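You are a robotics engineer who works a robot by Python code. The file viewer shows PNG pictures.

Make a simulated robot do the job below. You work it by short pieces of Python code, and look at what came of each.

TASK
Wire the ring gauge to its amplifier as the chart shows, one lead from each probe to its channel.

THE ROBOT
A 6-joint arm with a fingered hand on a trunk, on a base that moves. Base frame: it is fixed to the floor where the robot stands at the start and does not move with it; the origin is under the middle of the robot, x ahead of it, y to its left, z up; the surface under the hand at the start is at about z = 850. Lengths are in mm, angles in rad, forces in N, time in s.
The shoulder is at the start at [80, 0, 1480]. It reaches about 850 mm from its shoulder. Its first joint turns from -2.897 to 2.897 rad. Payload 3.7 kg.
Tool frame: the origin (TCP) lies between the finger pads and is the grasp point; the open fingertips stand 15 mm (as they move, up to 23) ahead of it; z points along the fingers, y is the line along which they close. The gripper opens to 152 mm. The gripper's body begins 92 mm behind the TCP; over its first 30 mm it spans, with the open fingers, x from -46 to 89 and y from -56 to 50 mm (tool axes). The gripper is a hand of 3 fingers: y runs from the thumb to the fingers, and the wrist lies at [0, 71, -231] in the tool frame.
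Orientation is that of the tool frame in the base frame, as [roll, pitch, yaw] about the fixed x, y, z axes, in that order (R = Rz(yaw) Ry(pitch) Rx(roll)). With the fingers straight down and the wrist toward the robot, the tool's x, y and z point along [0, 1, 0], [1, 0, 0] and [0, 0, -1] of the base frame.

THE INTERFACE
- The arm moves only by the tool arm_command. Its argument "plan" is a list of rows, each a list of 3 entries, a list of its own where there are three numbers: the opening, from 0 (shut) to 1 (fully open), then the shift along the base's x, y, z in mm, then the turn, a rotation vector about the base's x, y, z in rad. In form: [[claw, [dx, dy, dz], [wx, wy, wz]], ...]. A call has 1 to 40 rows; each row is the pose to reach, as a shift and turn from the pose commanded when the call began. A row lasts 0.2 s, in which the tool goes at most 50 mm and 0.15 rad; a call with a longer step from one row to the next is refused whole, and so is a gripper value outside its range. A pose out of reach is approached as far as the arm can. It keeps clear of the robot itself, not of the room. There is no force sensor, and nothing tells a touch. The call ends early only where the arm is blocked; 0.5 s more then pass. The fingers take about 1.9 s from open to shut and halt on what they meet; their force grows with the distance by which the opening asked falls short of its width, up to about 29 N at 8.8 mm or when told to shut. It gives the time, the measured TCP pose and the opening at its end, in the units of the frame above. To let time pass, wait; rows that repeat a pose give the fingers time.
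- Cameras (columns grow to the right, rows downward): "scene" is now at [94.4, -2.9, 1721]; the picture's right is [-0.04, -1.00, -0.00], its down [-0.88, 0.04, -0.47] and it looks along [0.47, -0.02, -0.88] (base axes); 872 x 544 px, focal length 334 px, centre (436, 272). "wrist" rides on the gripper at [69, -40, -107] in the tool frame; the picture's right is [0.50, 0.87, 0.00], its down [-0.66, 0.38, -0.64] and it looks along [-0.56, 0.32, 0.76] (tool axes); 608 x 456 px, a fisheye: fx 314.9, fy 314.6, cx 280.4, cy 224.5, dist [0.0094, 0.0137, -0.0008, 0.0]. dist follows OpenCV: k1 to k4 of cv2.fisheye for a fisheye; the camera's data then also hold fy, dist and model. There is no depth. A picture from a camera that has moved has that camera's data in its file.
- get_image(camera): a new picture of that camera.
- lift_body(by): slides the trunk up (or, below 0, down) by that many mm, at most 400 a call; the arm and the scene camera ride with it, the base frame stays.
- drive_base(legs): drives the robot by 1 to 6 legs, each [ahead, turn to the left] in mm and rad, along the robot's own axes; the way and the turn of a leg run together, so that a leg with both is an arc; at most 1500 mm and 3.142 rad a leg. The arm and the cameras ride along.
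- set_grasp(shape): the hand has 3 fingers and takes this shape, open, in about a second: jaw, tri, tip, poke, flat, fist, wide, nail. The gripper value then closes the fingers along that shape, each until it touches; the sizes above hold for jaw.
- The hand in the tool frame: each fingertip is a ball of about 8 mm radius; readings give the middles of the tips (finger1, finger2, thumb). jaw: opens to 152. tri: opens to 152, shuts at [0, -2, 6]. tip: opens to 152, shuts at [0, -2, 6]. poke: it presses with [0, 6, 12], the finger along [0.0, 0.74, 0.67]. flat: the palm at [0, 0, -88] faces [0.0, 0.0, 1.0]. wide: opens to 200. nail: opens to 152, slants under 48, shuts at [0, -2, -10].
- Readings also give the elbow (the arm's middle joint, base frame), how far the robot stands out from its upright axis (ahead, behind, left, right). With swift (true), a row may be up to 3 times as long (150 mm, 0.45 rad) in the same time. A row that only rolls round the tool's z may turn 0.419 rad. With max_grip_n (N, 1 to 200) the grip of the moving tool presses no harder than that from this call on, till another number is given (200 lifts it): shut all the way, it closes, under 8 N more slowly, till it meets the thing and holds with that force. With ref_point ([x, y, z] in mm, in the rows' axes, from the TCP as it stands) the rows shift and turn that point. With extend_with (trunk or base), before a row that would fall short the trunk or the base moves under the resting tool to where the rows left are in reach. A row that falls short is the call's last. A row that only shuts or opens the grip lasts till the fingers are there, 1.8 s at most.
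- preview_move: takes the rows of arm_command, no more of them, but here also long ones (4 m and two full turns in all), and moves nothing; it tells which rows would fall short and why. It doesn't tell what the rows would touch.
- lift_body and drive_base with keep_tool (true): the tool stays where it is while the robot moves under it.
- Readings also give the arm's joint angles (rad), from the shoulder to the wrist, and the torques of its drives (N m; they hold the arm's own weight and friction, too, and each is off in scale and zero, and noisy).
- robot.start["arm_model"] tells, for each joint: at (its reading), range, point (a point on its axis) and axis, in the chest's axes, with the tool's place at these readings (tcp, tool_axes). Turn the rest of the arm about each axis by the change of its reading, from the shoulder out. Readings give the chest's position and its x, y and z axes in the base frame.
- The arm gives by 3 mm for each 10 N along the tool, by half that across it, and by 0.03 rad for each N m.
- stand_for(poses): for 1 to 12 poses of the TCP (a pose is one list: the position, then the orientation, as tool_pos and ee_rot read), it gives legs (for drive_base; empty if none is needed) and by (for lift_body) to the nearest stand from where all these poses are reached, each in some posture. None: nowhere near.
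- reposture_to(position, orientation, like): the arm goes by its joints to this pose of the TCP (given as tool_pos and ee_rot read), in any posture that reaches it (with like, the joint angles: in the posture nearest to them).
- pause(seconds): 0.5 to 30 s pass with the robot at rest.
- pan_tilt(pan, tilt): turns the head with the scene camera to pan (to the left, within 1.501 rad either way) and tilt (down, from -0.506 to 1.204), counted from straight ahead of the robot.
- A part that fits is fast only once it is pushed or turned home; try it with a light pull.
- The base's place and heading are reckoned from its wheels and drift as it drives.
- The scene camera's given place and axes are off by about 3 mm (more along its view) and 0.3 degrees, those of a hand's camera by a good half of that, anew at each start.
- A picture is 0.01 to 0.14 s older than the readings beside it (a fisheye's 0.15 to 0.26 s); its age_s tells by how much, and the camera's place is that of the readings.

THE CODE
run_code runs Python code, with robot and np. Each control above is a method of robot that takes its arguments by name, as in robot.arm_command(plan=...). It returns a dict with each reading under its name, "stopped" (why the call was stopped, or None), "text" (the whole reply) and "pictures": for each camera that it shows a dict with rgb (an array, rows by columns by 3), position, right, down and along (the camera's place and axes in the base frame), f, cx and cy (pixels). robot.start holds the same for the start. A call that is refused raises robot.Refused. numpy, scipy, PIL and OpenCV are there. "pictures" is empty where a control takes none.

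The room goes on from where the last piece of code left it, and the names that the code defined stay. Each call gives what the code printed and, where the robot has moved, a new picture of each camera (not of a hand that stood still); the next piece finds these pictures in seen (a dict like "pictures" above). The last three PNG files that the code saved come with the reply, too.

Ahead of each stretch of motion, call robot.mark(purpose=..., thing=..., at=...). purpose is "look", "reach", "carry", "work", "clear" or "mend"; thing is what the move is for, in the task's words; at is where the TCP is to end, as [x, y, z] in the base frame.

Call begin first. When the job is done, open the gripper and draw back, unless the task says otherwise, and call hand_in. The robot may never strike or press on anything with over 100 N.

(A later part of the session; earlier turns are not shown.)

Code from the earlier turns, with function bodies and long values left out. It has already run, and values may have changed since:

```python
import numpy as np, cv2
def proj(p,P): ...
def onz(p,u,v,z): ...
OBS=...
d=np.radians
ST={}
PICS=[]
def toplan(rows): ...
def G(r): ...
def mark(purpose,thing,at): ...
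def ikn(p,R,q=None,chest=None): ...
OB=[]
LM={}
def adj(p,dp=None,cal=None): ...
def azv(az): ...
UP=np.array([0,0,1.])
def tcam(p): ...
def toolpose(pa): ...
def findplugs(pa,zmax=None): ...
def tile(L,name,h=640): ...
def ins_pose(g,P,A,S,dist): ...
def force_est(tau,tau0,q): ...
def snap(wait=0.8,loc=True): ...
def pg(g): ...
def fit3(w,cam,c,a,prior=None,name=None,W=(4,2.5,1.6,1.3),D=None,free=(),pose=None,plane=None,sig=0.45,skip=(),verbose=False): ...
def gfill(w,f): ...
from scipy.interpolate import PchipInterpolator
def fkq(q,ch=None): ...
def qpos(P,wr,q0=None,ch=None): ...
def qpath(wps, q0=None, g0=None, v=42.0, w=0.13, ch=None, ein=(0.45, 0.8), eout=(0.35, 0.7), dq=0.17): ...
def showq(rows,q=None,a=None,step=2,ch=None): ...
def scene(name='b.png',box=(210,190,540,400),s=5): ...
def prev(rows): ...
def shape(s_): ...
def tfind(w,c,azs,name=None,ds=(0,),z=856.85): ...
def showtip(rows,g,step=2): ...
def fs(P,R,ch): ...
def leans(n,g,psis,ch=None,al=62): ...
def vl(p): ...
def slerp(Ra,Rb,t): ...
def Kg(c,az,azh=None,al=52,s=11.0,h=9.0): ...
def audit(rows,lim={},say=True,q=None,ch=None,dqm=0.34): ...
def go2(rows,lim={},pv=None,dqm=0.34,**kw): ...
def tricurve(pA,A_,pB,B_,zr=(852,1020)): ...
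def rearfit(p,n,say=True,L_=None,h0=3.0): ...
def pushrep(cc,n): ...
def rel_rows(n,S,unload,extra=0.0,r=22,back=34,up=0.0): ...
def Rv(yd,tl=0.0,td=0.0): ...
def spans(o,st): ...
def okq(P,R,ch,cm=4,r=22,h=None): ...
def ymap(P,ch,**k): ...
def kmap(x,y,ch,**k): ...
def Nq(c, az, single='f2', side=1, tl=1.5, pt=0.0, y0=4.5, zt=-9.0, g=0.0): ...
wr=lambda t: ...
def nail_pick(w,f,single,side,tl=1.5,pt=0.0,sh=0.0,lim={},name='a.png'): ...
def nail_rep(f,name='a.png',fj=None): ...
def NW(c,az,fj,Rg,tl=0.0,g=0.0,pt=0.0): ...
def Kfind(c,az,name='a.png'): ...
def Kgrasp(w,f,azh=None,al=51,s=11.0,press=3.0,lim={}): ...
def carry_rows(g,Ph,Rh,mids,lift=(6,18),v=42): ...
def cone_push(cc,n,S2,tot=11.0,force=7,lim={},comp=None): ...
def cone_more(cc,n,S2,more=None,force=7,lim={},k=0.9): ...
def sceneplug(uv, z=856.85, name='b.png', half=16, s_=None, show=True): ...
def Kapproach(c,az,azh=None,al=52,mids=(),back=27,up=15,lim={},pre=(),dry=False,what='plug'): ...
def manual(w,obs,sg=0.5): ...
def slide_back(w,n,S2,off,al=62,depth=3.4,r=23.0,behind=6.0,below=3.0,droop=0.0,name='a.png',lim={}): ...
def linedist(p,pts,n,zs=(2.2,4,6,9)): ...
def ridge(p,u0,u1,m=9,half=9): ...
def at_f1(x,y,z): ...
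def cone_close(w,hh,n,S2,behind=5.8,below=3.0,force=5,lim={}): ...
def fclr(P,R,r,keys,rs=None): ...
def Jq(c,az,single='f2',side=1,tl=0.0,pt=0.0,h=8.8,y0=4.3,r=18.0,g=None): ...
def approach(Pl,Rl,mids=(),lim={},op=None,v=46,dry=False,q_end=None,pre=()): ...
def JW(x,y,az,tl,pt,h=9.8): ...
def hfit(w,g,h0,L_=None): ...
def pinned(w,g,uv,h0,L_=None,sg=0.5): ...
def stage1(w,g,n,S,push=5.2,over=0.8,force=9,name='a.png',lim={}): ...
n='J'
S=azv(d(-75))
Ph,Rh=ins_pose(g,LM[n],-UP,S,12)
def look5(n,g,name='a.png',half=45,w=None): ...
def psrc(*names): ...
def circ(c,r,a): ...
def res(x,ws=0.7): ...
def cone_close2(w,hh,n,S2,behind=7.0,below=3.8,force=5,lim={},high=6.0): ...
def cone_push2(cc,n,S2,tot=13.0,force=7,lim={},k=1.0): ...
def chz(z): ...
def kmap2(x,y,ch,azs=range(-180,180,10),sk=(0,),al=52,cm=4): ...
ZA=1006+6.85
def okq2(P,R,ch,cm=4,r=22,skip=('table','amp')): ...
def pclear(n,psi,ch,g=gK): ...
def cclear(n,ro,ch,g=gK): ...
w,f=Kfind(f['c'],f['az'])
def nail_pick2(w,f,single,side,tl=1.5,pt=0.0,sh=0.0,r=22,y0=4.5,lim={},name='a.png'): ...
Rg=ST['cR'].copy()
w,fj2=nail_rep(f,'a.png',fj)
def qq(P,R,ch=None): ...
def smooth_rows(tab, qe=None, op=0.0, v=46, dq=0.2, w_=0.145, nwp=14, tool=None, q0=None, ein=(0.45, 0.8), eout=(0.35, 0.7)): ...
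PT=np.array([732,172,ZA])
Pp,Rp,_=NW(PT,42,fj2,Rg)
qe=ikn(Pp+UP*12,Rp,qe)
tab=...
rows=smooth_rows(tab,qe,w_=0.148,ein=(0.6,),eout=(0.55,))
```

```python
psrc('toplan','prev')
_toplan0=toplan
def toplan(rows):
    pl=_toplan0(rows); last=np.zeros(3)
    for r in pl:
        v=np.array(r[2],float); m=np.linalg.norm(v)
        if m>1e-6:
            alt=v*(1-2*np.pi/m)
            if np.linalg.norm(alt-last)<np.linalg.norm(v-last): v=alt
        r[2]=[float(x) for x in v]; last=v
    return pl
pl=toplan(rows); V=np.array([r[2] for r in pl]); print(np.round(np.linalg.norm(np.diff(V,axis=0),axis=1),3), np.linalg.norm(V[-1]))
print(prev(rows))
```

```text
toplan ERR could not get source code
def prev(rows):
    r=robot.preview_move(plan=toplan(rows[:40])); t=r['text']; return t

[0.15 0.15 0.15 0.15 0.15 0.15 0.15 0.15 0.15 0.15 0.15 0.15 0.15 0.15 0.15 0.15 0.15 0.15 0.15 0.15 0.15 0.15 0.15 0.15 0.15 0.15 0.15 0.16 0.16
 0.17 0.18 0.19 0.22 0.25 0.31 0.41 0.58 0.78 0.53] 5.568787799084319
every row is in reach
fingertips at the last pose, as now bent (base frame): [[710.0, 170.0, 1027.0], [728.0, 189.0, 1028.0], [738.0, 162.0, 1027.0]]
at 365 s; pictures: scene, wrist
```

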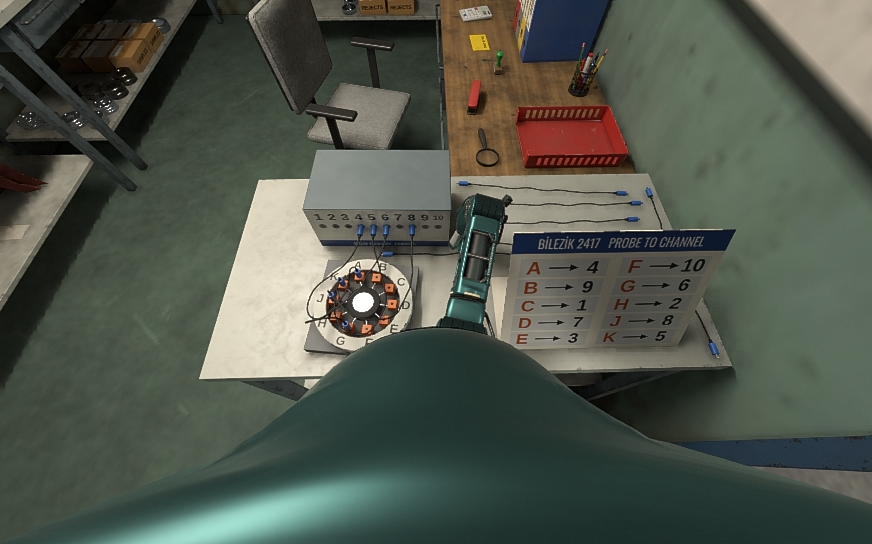

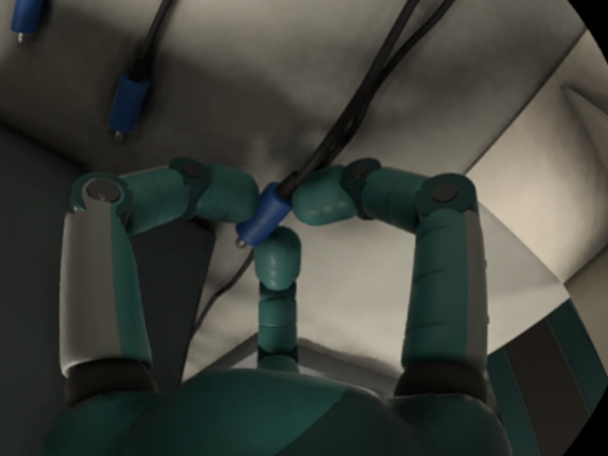

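```python
tab=[(0.1,(622,-42,965),0.15,-1.45,2.65),(0.22,(603,-12,1035),0.1,-1.8,2.1),(0.38,(595,30,1075),0.0,-1.95,1.2),(0.56,(600,60,1088),-0.15,-1.95,0.1),(0.74,(625,95,1085),-0.35,-1.85,-1.0)]
rows=smooth_rows(tab,None,w_=0.135,ein=(0.6,),eout=(0.55,)); V=np.array([r[2] for r in toplan(rows)]); print(len(rows),np.linalg.norm(np.diff(V,axis=0),axis=1).max())
go2(rows,{'amp':-6},max_grip_n=5); w,fj3=nail_rep(f,'a.png',fj2); s_=scene('b.png',box=(280,130,560,330),s=5)
```

```text
32 0.1399579161289951
rows 32 q end [-0.06  0.22  2.26 -0.35 -1.85 -1.  ] q5 -1.95..-1.21 q6 -1.00..2.82 elbow 0.50 {'amp': (8, 32, 0), 'chart': (22, 12, 0)}
in hand c [-2.67 -4.95 -7.  ] a [-1.   -0.09  0.01] fingers (along,lat,up) [-18.05  11.1    3.05   8.79  12.95   4.03  -1.25 -13.32   2.29] plug at [ 620.41   89.02 1087.66] cmd-tool [-0.43 -1.15 -0.51]
at 372 s; pictures: scene, wrist, a.png, b.png
```

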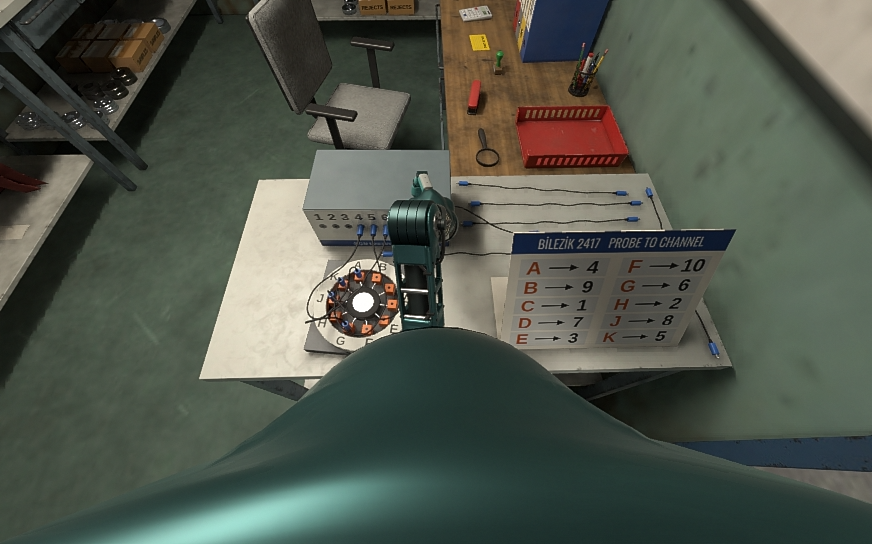

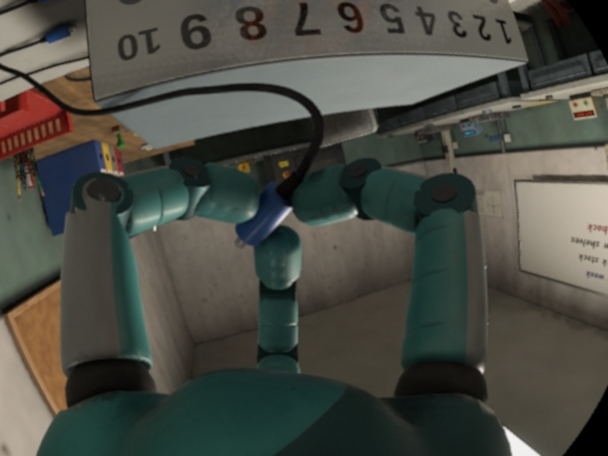

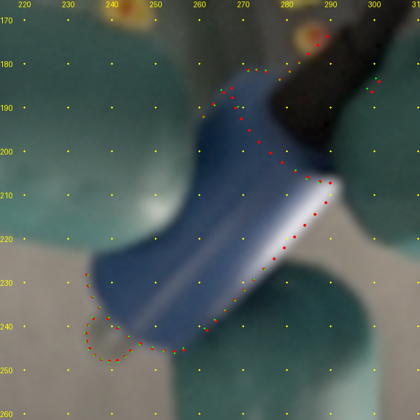

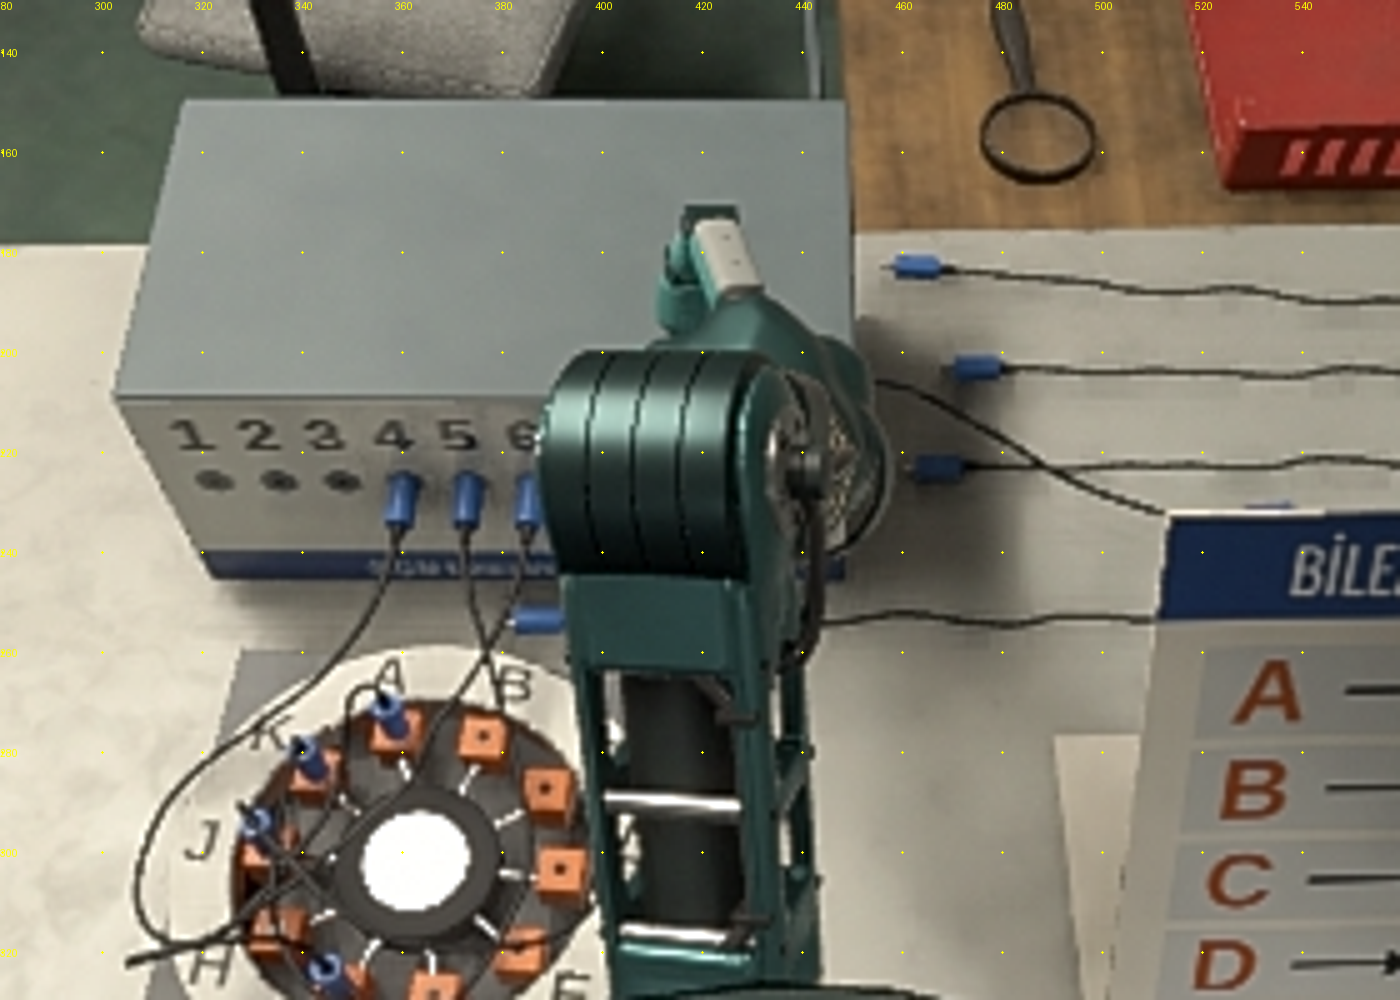

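```python
print(onz(s_,533,231,857))
Pp,Rp,_=NW(PT,42,fj3,Rg); qe=ikn(Pp+UP*12,Rp,qe)
rows=smooth_rows([(0.6,(700,150,1055),-0.52,-1.62,-1.85)],qe,w_=0.135,nwp=6,ein=(0.6,),eout=(0.4,0.7))
go2(rows,{'amp':-6},max_grip_n=5); w,fj4=nail_rep(f,'a.png',fj3); s_=scene('b.png',box=(280,130,560,330),s=5); print([o[1] for o in OB if o[0] is w])
```

```text
[ 681.36 -226.03  857.  ]
rows 14 q end [-0.29  0.88  1.02 -0.6  -1.48 -2.21] q5 -1.83..-1.48 q6 -2.21..-1.07 elbow 0.63 {'amp': (-3, 27, 13)}
in hand c [-3.03 -4.91 -6.68] a [-0.99 -0.11 -0.  ] fingers (along,lat,up) [-18.51  10.73   3.7    8.31  13.     4.19  -1.6  -12.95   3.13] plug at [ 731.37  172.52 1025.1 ] cmd-tool [ 0.8  -0.21 -0.59]
['D', 'F']
at 376 s; pictures: scene, wrist, a.png, b.png
```

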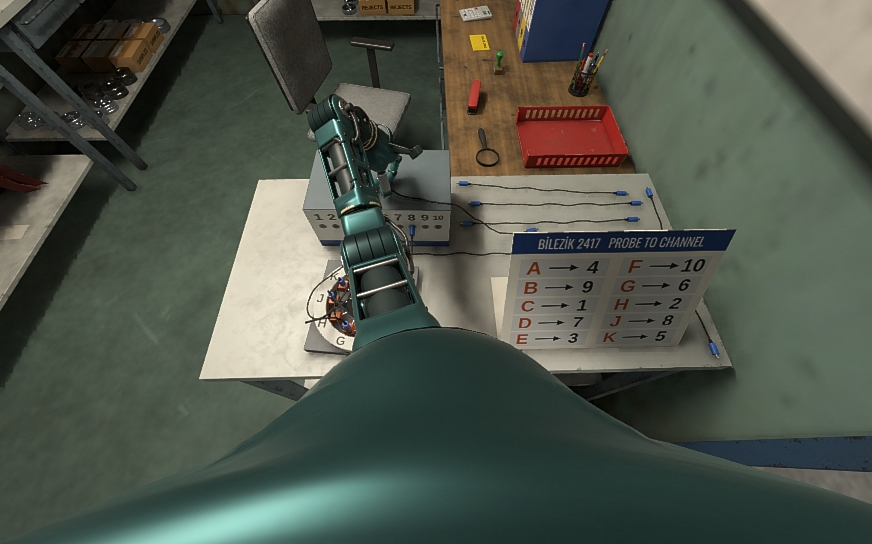

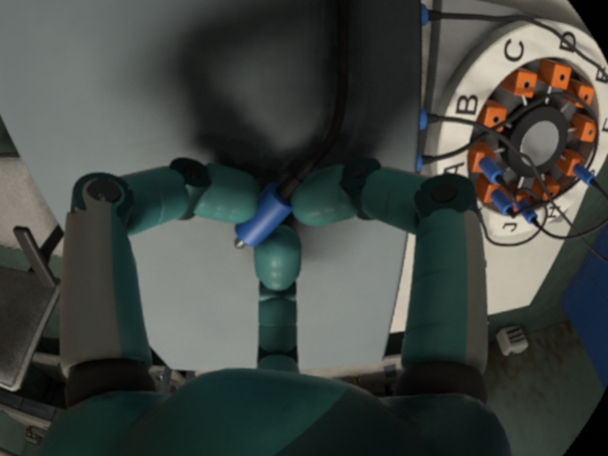

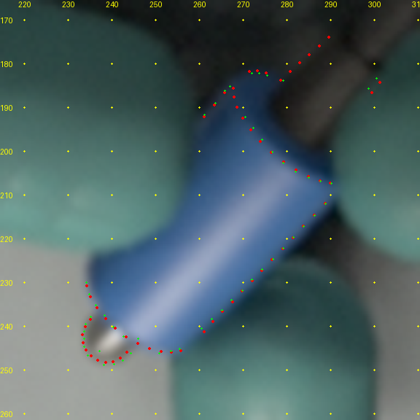

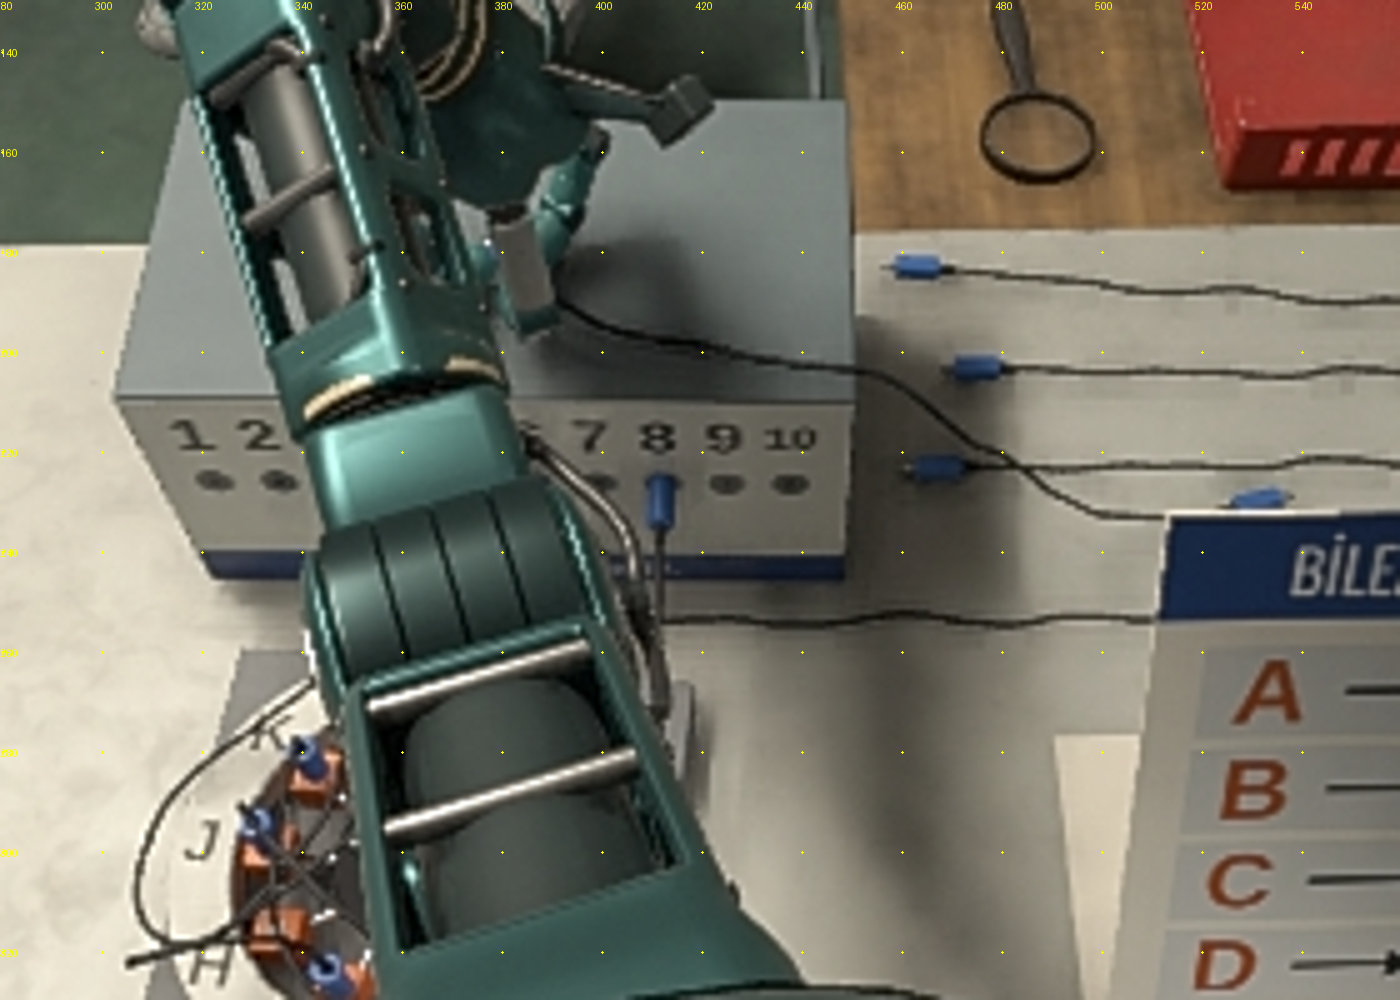

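```python
off=ST['cp']-toolpose(adj(w))[0]
Pp,Rp,_=NW(PT+[-3,0,0],35,fj4,Rg); Pp=Pp+off; Pa,Ra=ST['cp'].copy(),ST['cR'].copy(); tau0=ST['r']['joint torques']
rows=[(Pa+(Pp-Pa)*0.55,slerp(Ra,Rp,0.7),0.0),(Pp+UP*1.5,Rp,0.0),(Pp-UP*0.3,Rp,0.0)]
go2(rows,{'amp':-20},max_grip_n=5); w_=snap(wait=0.5); print('cmd-tool',ST['cp']-toolpose(adj(w_))[0],'before',off,'F',force_est(ST['r']['joint torques'],tau0,ST['q']))
mark('clear','plug on the amplifier top',Pp+UP*55)
qa=ikn(ST['cp'],ST['cR']); rows=[(Pp,Rp,G(17)),(Pp+UP*1,Rp,G(23)),(Pp+UP*10,Rp,G(24))]
rows+=qpath([(qpos(Pp+[-14,-8,58],qa[3:]+[0.1,-0.15,0.3]),G(45))],q0=ikn(*rows[-1][:2]),g0=G(24),ein=(0.8,))
go2(rows,{'amp':-20},pv=False,max_grip_n=12); shape('jaw'); w=snap(); print(findplugs(adj(w))[:0]); s_=scene('b.png',box=(280,130,560,330),s=5)
```

```text
rows 3 q end [-0.3   0.89  0.95 -0.64 -1.5  -2.08] q5 -1.50..-1.50 q6 -2.13..-2.08 elbow 1.29 {'amp': (-16, 27, 2)}
cmd-tool [ 0.9   0.52 -3.56] before [ 0.8  -0.21 -0.59] F [-1.24  0.4  -4.89]
rows 9 q end [-0.23  0.61  1.67 -0.54 -1.64 -1.78] q5 -1.64..-1.50 q6 -2.10..-1.78 elbow 1.00 {'amp': (-15, 27, 0)}
[]
at 382 s; pictures: scene, wrist, b.png
```

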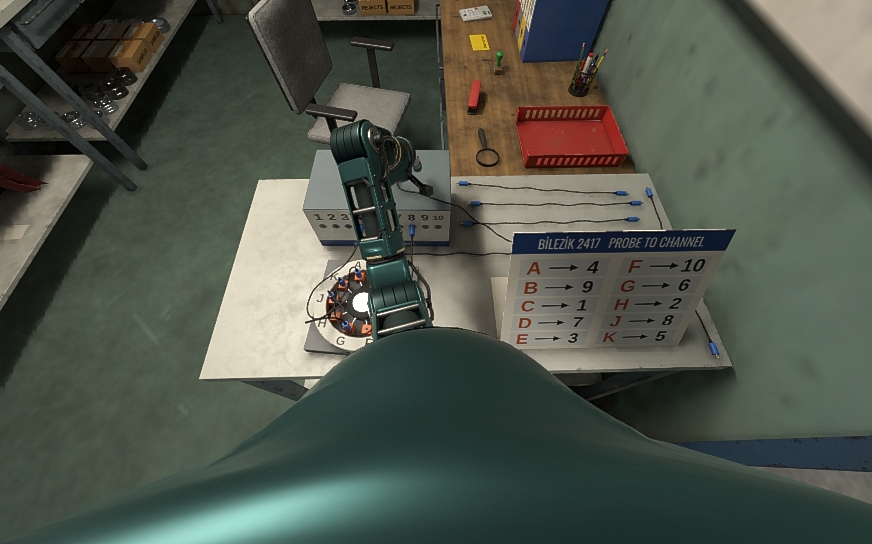

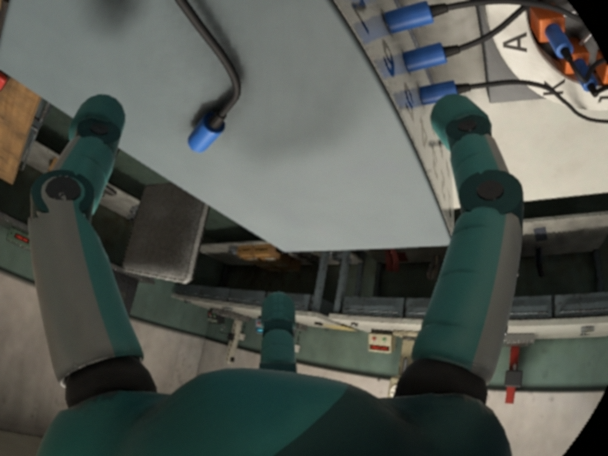

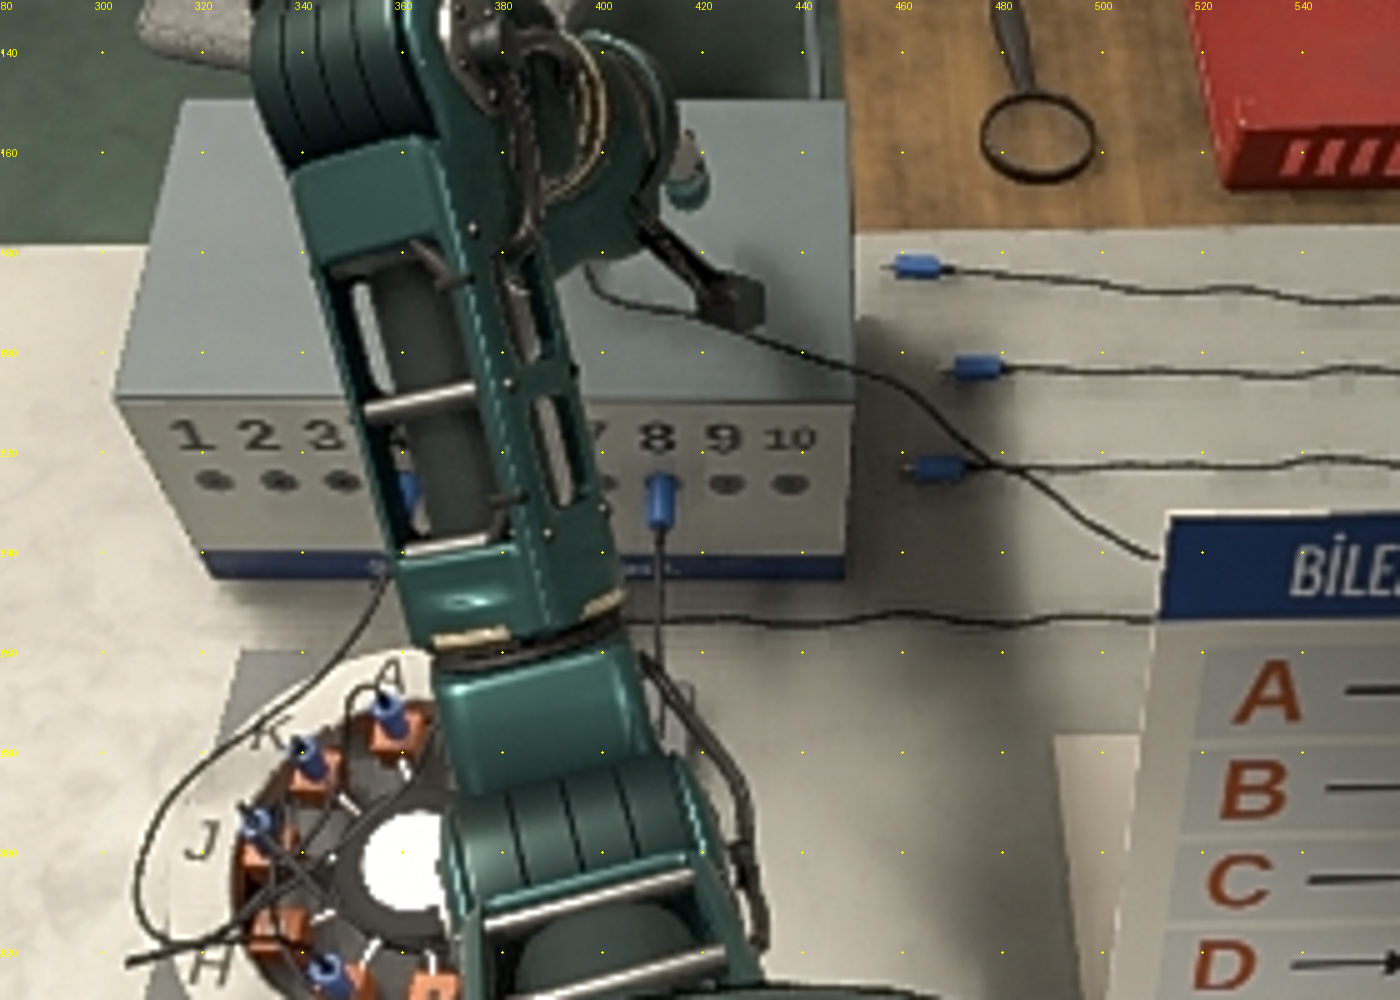

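```python
ZA=1007.5+6.85
c0=onz(adj(w),206,133,ZA); print(c0,[o[1] for o in OB if o[0] is w]); L_=[]
f=tfind(w,c0,(-10,0,10,20,30),L_,ds=(-3,0,3),z=ZA); print(f); tile(L_,'a.png',h=500); wA=w
print([ (al,qq(*Kg(f['c'],f['az'],None,al))) for al in (48,51)])
print([np.round(onz(adj(w),u,v,1010),0) for u,v in ((228,105),(238,88),(228,62),(205,32),(182,2))])
```

```text
[ 764.03  149.19 1014.35] []
{'c': array([ 764.07,  148.66, 1014.35]), 'a': array([0.97, 0.24, 0.  ]), 'n': 56, 'inl': 36.888612597670736, 'rms': 0.53, 'az': 13.59300305167542, 'sd': array([0.3, 0.7])}
[(48, [array([ 0.03,  0.66,  1.33,  0.7 , -1.72,  0.7 ])]), (51, [array([ 0.04,  0.62,  1.37,  0.71, -1.68,  0.67])])]
[array([ 737.,  143., 1010.]), array([ 723.,  137., 1010.]), array([ 714.,  122., 1010.]), array([ 710.,  104., 1010.]), array([ 705.,   87., 1010.])]
at 382 s; pictures: a.png
```

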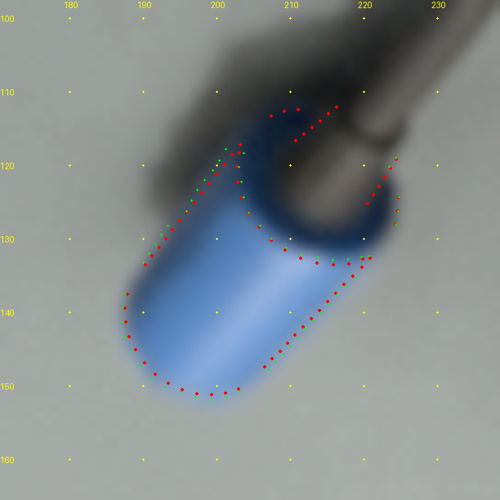

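```python
w,f=Kapproach(f['c'],f['az'],None,50,mids=[(0.3,(712,150,1082),G(36)),(0.72,(728,142,1072),G(24))],what='plug on the amplifier top',lim={'amp':2})
def tri_plug(ws,c,az):
    # height at which the fits of two views agree
    zs=np.array([-3,0,3.])+c[2]; o=np.array([[tfind(w_,c if w_ is ws[-1] else onz(adj(w_),*proj(adj(w_),c),z),(az,),None,ds=(0,),z=z)['c'] for w_ in ws] for z in zs]); D=(o[:,0]-o[:,1])[:,:2]
    k=(D[2]-D[0])/6; t=-(D[1]@k)/(k@k); print('z %.1f'%(c[2]+t),'rest',D[1]+k*t); return c[2]+t
tri_plug([wA,w],f['c'],f['az'])
ff=fit3(w,adj(w),f['c'],f['a'],prior=lambda c,a:np.array([(c[2]-ZA)/3,a[2]/0.2]),pose=toolpose(adj(w)),W=(3,2,1.4)); print(ff)
```

```text
rows 24 q end [ 0.05  0.61  1.53  0.73 -1.81  0.77] q5 -1.81..-1.65 q6 -1.74..0.77 elbow 0.82 {'amp': (17, 17, 1)}
{'c': array([ 762.25,  146.67, 1014.36]), 'a': array([0.97, 0.25, 0.  ]), 'n': 50, 'inl': 41.751772401647514, 'rms': 0.35, 'az': 14.577033029286453, 'sd': array([0.2, 0.5])} cmd-tool [ 0.81 -1.88  0.71]
z 1016.5 rest [ 0.49 -0.29]
{'c': array([ 761.89,  146.85, 1014.93]), 'a': array([0.97, 0.26, 0.02]), 'n': 50, 'inl': 45.891093022116266, 'rms': 0.25, 'az': 15.096762509674098, 'sd': array([2.1, 1.8])}
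at 387 s; pictures: scene, wrist, a.png
```

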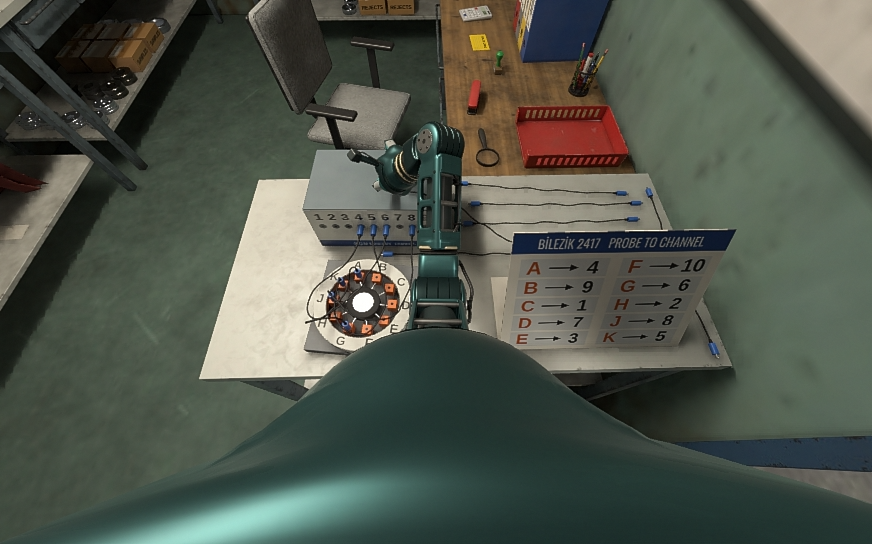

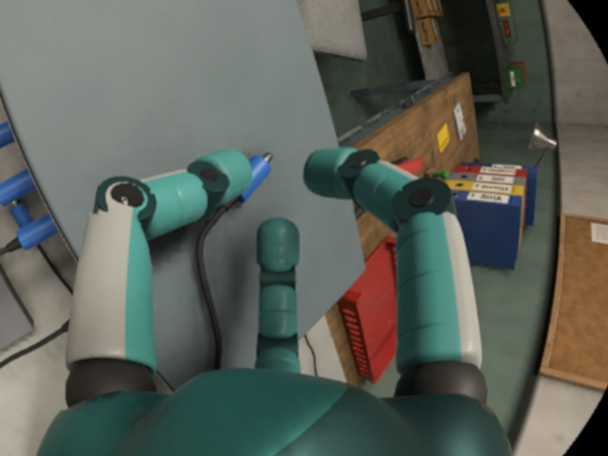

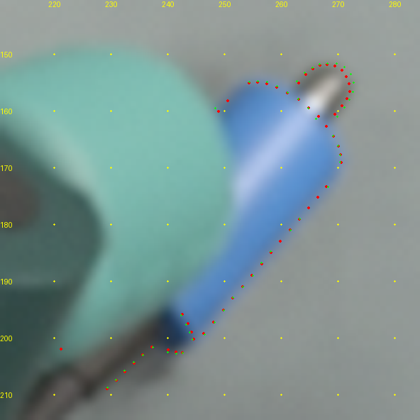

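```python
ZA=1015.5; c_,Rb_,hf_=OBS['amp']; OBS['amp']=(np.r_[c_[:2],(850+1008.6)/2],Rb_,np.r_[hf_[:2],(1008.6-850)/2])
f=tfind(w,onz(adj(w),*proj(adj(w),f['c']),ZA),(f['az'],),None,z=ZA); print(f['c'],f['az'])
w,f2,g=Kgrasp(w,f,None,50,11.0,lim={'amp':-12})
```

```text
[ 761.48  147.09 1015.5 ] 14.432423647264276
rows 6 q end [ 0.05  0.63  1.35  0.71 -1.7   0.65] q5 -1.78..-1.70 q6 0.65..0.72 elbow 1.01 {'amp': (-1, 22, 4)}
cmd-tool [ 2.61 -2.77 -3.59] c [ 760.07  148.49 1015.5 ] az 16.5 n 38 rms 0.41 fingers [  4.07   0.14  17.94  -3.9  -11.95   5.24  -2.87  13.38   4.85] s=9.5 h=5.0
at 388 s; pictures: scene, wrist, a.png
```

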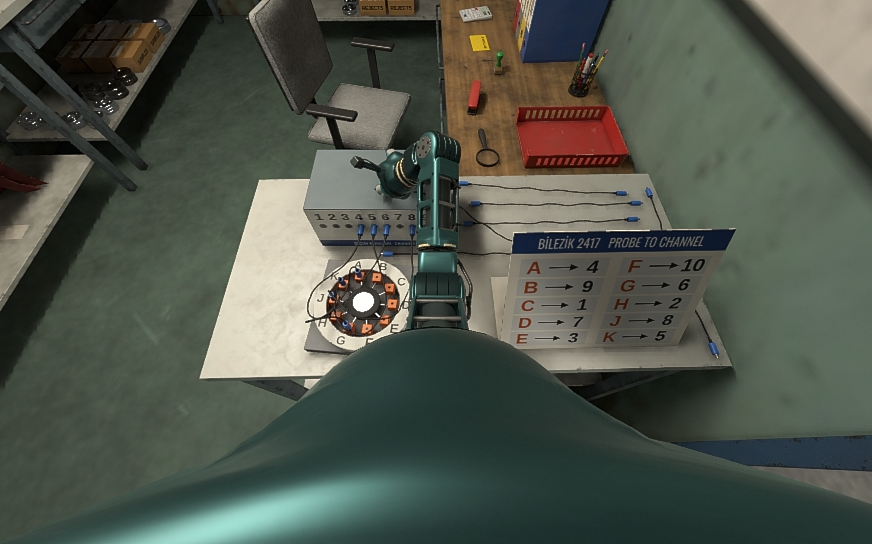

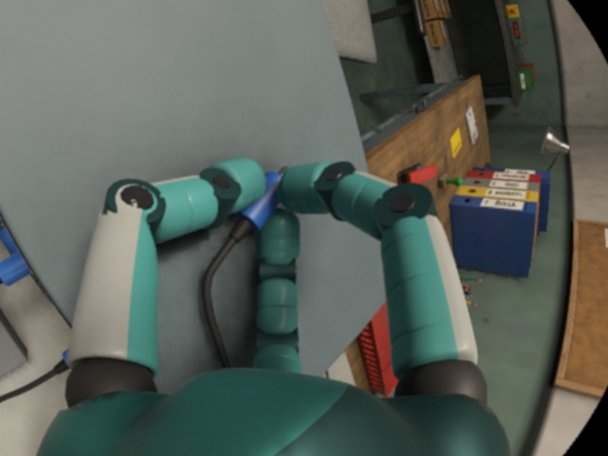

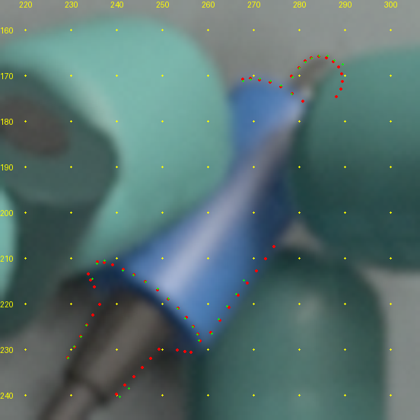

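```python
for p in PICS:
    if p['rgb'].shape[0]==456 and 'tips' in p:
        t=np.array(p['tips']); r_=np.hypot(t[:,0],t[:,1]); R_=np.array(p['R'])
        if t[0,2]>2 and 12<r_[1:].mean()<17.5 and -0.85<R_[2,2]<-0.68 and (p['tcp'][2]<875 or p['tcp'][2]>1010):
            Tt=t@R_.T+p['tcp']; print(p.get('id'),np.round(p['tcp']),'r',np.round(r_,1),'half %.2f'%(np.linalg.norm(t[1]-t[2])/2),'z',np.round(Tt[:,2],1),np.round(t[:,2],1))
L_=[]; ff=fit3(w,tcam(w),g['c'],g['a'],prior=lambda c,a:np.r_[(c-g['c'])/4,(a-g['a'])/0.1],W=(3,2,1.4),name=L_); tp,tR=toolpose(adj(w)); print(tp+tR@ff['c'],tR@ff['a'],ff['rms'],ff['n']); tile(L_,'a.png',h=420); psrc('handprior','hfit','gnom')
```

```text
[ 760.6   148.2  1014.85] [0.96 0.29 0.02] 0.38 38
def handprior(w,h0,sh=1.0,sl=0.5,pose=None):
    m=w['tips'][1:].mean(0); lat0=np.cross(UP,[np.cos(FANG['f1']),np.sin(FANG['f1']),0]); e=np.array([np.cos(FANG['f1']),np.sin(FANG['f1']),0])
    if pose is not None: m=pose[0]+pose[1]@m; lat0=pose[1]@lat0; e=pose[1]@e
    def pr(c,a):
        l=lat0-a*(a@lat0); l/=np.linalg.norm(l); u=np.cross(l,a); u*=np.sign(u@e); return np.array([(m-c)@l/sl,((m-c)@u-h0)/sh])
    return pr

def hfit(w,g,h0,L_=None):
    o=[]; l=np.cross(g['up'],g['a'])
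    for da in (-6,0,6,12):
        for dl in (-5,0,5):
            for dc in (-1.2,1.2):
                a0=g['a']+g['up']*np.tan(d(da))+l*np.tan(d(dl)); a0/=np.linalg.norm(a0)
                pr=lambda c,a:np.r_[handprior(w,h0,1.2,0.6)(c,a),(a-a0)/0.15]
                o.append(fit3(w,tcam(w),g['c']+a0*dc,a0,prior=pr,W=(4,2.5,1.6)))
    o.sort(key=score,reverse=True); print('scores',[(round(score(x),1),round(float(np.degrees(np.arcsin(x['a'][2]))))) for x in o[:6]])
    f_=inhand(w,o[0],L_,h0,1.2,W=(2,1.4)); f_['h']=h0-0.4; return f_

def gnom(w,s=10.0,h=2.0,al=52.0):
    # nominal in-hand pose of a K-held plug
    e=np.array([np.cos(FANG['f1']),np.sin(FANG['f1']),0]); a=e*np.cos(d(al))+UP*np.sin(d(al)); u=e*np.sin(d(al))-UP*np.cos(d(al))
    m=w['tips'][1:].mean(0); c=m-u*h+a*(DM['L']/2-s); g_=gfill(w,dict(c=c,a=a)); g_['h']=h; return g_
at 388 s; pictures: a.png
```

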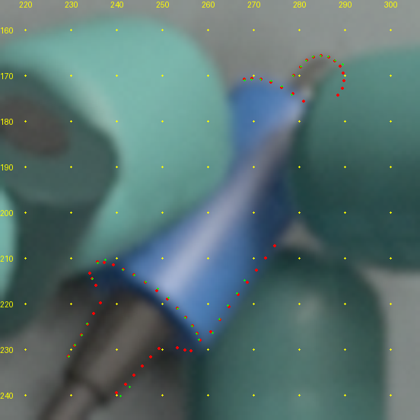

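```python
print(np.array(w['R']),w['tips'],w['tcp'])
for p in PICS:
    if p['rgb'].shape[0]==456 and 'tips' in p:
        t=np.array(p['tips']); r_=np.hypot(t[:,0],t[:,1]); R_=np.array(p['R'])
        if 12<r_[1:].mean()<17.5 and -0.87<R_[2,2]<-0.65 and (p['tcp'][2]<885 or p['tcp'][2]>1010):
            Tt=t@R_.T+p['tcp']; print(p.get('id'),np.round(p['tcp']),'r',np.round(r_,1),'half %.2f'%(np.linalg.norm(t[1]-t[2])/2),'z',np.round(Tt[:,2],1),np.round(t[:,2],1))
```

```text
[[ 0.41  0.53  0.74]
 [ 0.62 -0.76  0.2 ]
 [ 0.67  0.38 -0.64]] [[  6.6   3.7   1.7]
 [-12.2   7.2   4. ]
 [  0.2 -14.9   4.5]] [ 758.6  149.1 1027.7]
P172 [390. 429. 868.] r [ 9.9 15.1 14.8] half 12.83 z [874.4 859.6 860.5] [1.9 3.9 3.7]
at 388 s; pictures: none, as the robot has not moved
```

```python
ZA=1016.85; c_,Rb_,hf_=OBS['amp']; OBS['amp']=(np.r_[c_[:2],930.],Rb_,np.r_[hf_[:2],80.])
tp,tR=toolpose(adj(w)); f2=tfind(w,onz(adj(w),*proj(adj(w),f2['c']),ZA),(f2['az'],),None,z=ZA); g=gfill(w,dict(c=tR.T@(f2['c']-tp),a=tR.T@f2['a'])); g['h']=3.7; pg(g)
n='B'; S=azv(d(-92)); Ph,Rh=ins_pose(g,LM[n],-UP,S,11); print(fs(Ph,Rh,ST['chest'])); leans(n,g,(-100,-92,-85))
rows=carry_rows(g,Ph,Rh,[(0.15,(735,140,1052)),(0.45,(650,140,1050)),(0.8,(572,175,990)),(0.97,(546,199,935))],v=46); showtip(rows,g); audit(rows,{'amp':-3})
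```

```text
Traceback (most recent call last):
  File "code314", line 2, in <module>
    tp,tR=toolpose(adj(w)); f2=tfind(w,onz(adj(w),*proj(adj(w),f2['c']),ZA),(f2['az'],),None,z=ZA); g=gfill(w,dict(c=tR.T@(f2['c']-tp),a=tR.T@f2['a'])); g['h']=3.7; pg(g)
                                                                                                                                                                     ~~^^^
  File "code82", line 11, in pg
    def pg(g): print('c',g['c'],'a',g['a'],'tip',g['tip'],'rms',g['rms'],g['n'],'alpha',g['alpha'],'fing',g['fingers'].ravel())
                                                                ~^^^^^^^
KeyError: 'rms'
at 388 s; pictures: none, as the robot has not moved
```

```python
print(g['alpha'],g['fingers'].ravel())
n='B'; S=azv(d(-92)); Ph,Rh=ins_pose(g,LM[n],-UP,S,11); print(fs(Ph,Rh,ST['chest'])); leans(n,g,(-100,-92,-85))
rows=carry_rows(g,Ph,Rh,[(0.15,(735,140,1052)),(0.45,(650,140,1050)),(0.8,(572,175,990)),(0.97,(546,199,935))],v=46); showtip(rows,g); audit(rows,{'amp':-3})
```

```text
50.0 [  4.7   -0.45  16.6   -3.24 -12.64   3.98  -2.28  12.68   3.42]
[ 0.17  0.14  1.71  1.02 -1.27  2.71] (10, 'ring', 17)
-100 [ 0.15  0.06  1.76  0.96 -1.12  2.77] {'ring': (1, 17), 'plugs': (24, 34)} || [ 0.02  0.08  1.9   0.65 -1.19  2.93] {'ring': (16, 17)}
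-92 [ 0.17  0.14  1.66  1.04 -1.24  2.66] {'amp': (22, 34), 'ring': (1, 17), 'plugs': (11, 34)} || [ 0.05  0.14  1.83  0.76 -1.28  2.79] {'amp': (24, 34), 'ring': (16, 17)}
-85 [ 0.17  0.21  1.56  1.09 -1.34  2.57] {'amp': (10, 34), 'ring': (1, 17), 'plugs': (4, 34)} || [ 0.06  0.19  1.76  0.84 -1.36  2.68] {'amp': (14, 34), 'ring': (16, 17)}
0 [ 783.  152. 1019.] [ 0.05  0.64  1.35  0.71 -1.71  0.66] az 16 el 0
2 [ 773.  149. 1037.] [ 0.05  0.6   1.49  0.73 -1.72  0.76] az 12 el 1
4 [ 731.  139. 1053.] [ 0.06  0.43  1.8   0.77 -1.66  1.02] az 1 el 3
6 [ 690.  136. 1062.] [ 0.06  0.31  2.01  0.81 -1.6   1.29] az -8 el 0
8 [ 656.  139. 1056.] [ 0.07  0.23  2.12  0.85 -1.54  1.55] az -16 el -7
10 [ 630.  145. 1028.] [ 0.08  0.18  2.12  0.88 -1.49  1.76] az -20 el -19
12 [ 604.  154. 1004.] [ 0.1   0.14  2.12  0.91 -1.44  1.96] az -24 el -31
14 [581. 167. 990.] [ 0.11  0.1   2.12  0.94 -1.39  2.17] az -26 el -43
16 [568. 180. 988.] [ 0.13  0.1   2.1   0.97 -1.34  2.38] az -25 el -55
18 [557. 191. 963.] [ 0.15  0.1   1.99  1.   -1.31  2.54] az -24 el -68
20 [544. 200. 929.] [ 0.16  0.11  1.83  1.01 -1.28  2.66] az -22 el -82
22 [543. 202. 907.] [ 0.17  0.14  1.71  1.02 -1.27  2.71] az -150 el -89
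rows 23 q end [ 0.17  0.14  1.71  1.02 -1.27  2.71] q5 -1.74..-1.27 q6 0.66..2.71 elbow 0.48 {'amp': (3, 22, 0), 'ring': (15, 17, 22), 'plugs': (22, 34, 22)}
at 388 s; pictures: none, as the robot has not moved
```

```python
S=azv(d(-96)); Ph,Rh=ins_pose(g,LM[n],-UP,S,11)
rows=carry_rows(g,Ph,Rh,[(0.15,(735,140,1052)),(0.45,(650,140,1050)),(0.8,(572,175,990)),(0.97,(546,199,935))],v=46)
mark('carry','plug to probe B',Ph); go2(rows,{'amp':-3},max_grip_n=8); w,g=look5(n,g); s_=scene('b.png',box=(280,130,560,330),s=5)
```

```text
rows 23 q end [ 0.16  0.1   1.76  0.98 -1.21  2.76] q5 -1.74..-1.21 q6 0.66..2.76 elbow 0.46 {'amp': (3, 22, 0), 'ring': (15, 17, 22), 'plugs': (27, 34, 22)}
lm ['B', 'F']
scores [(33.0, 48), (32.5, 41), (32.4, 48), (32.1, 48), (32.1, 41), (31.8, 56)]
c [-6.9  -3.83  9.92] a [0.59 0.32 0.75] tip [ 6.22  3.26 26.63] rms 0.4 37 alpha 48.3 fing [  7.94  -0.31  17.79  -3.14 -13.01   3.4   -2.26  13.13   2.93]
   sd [0.8 1.2]
tip: depth -10.55  right -0.66  down/near 3.14 | tilt 1.5 0.7 deg | cmd-tool [ 2.3  -0.68 -0.57]
at 393 s; pictures: scene, wrist, a.png, b.png
```

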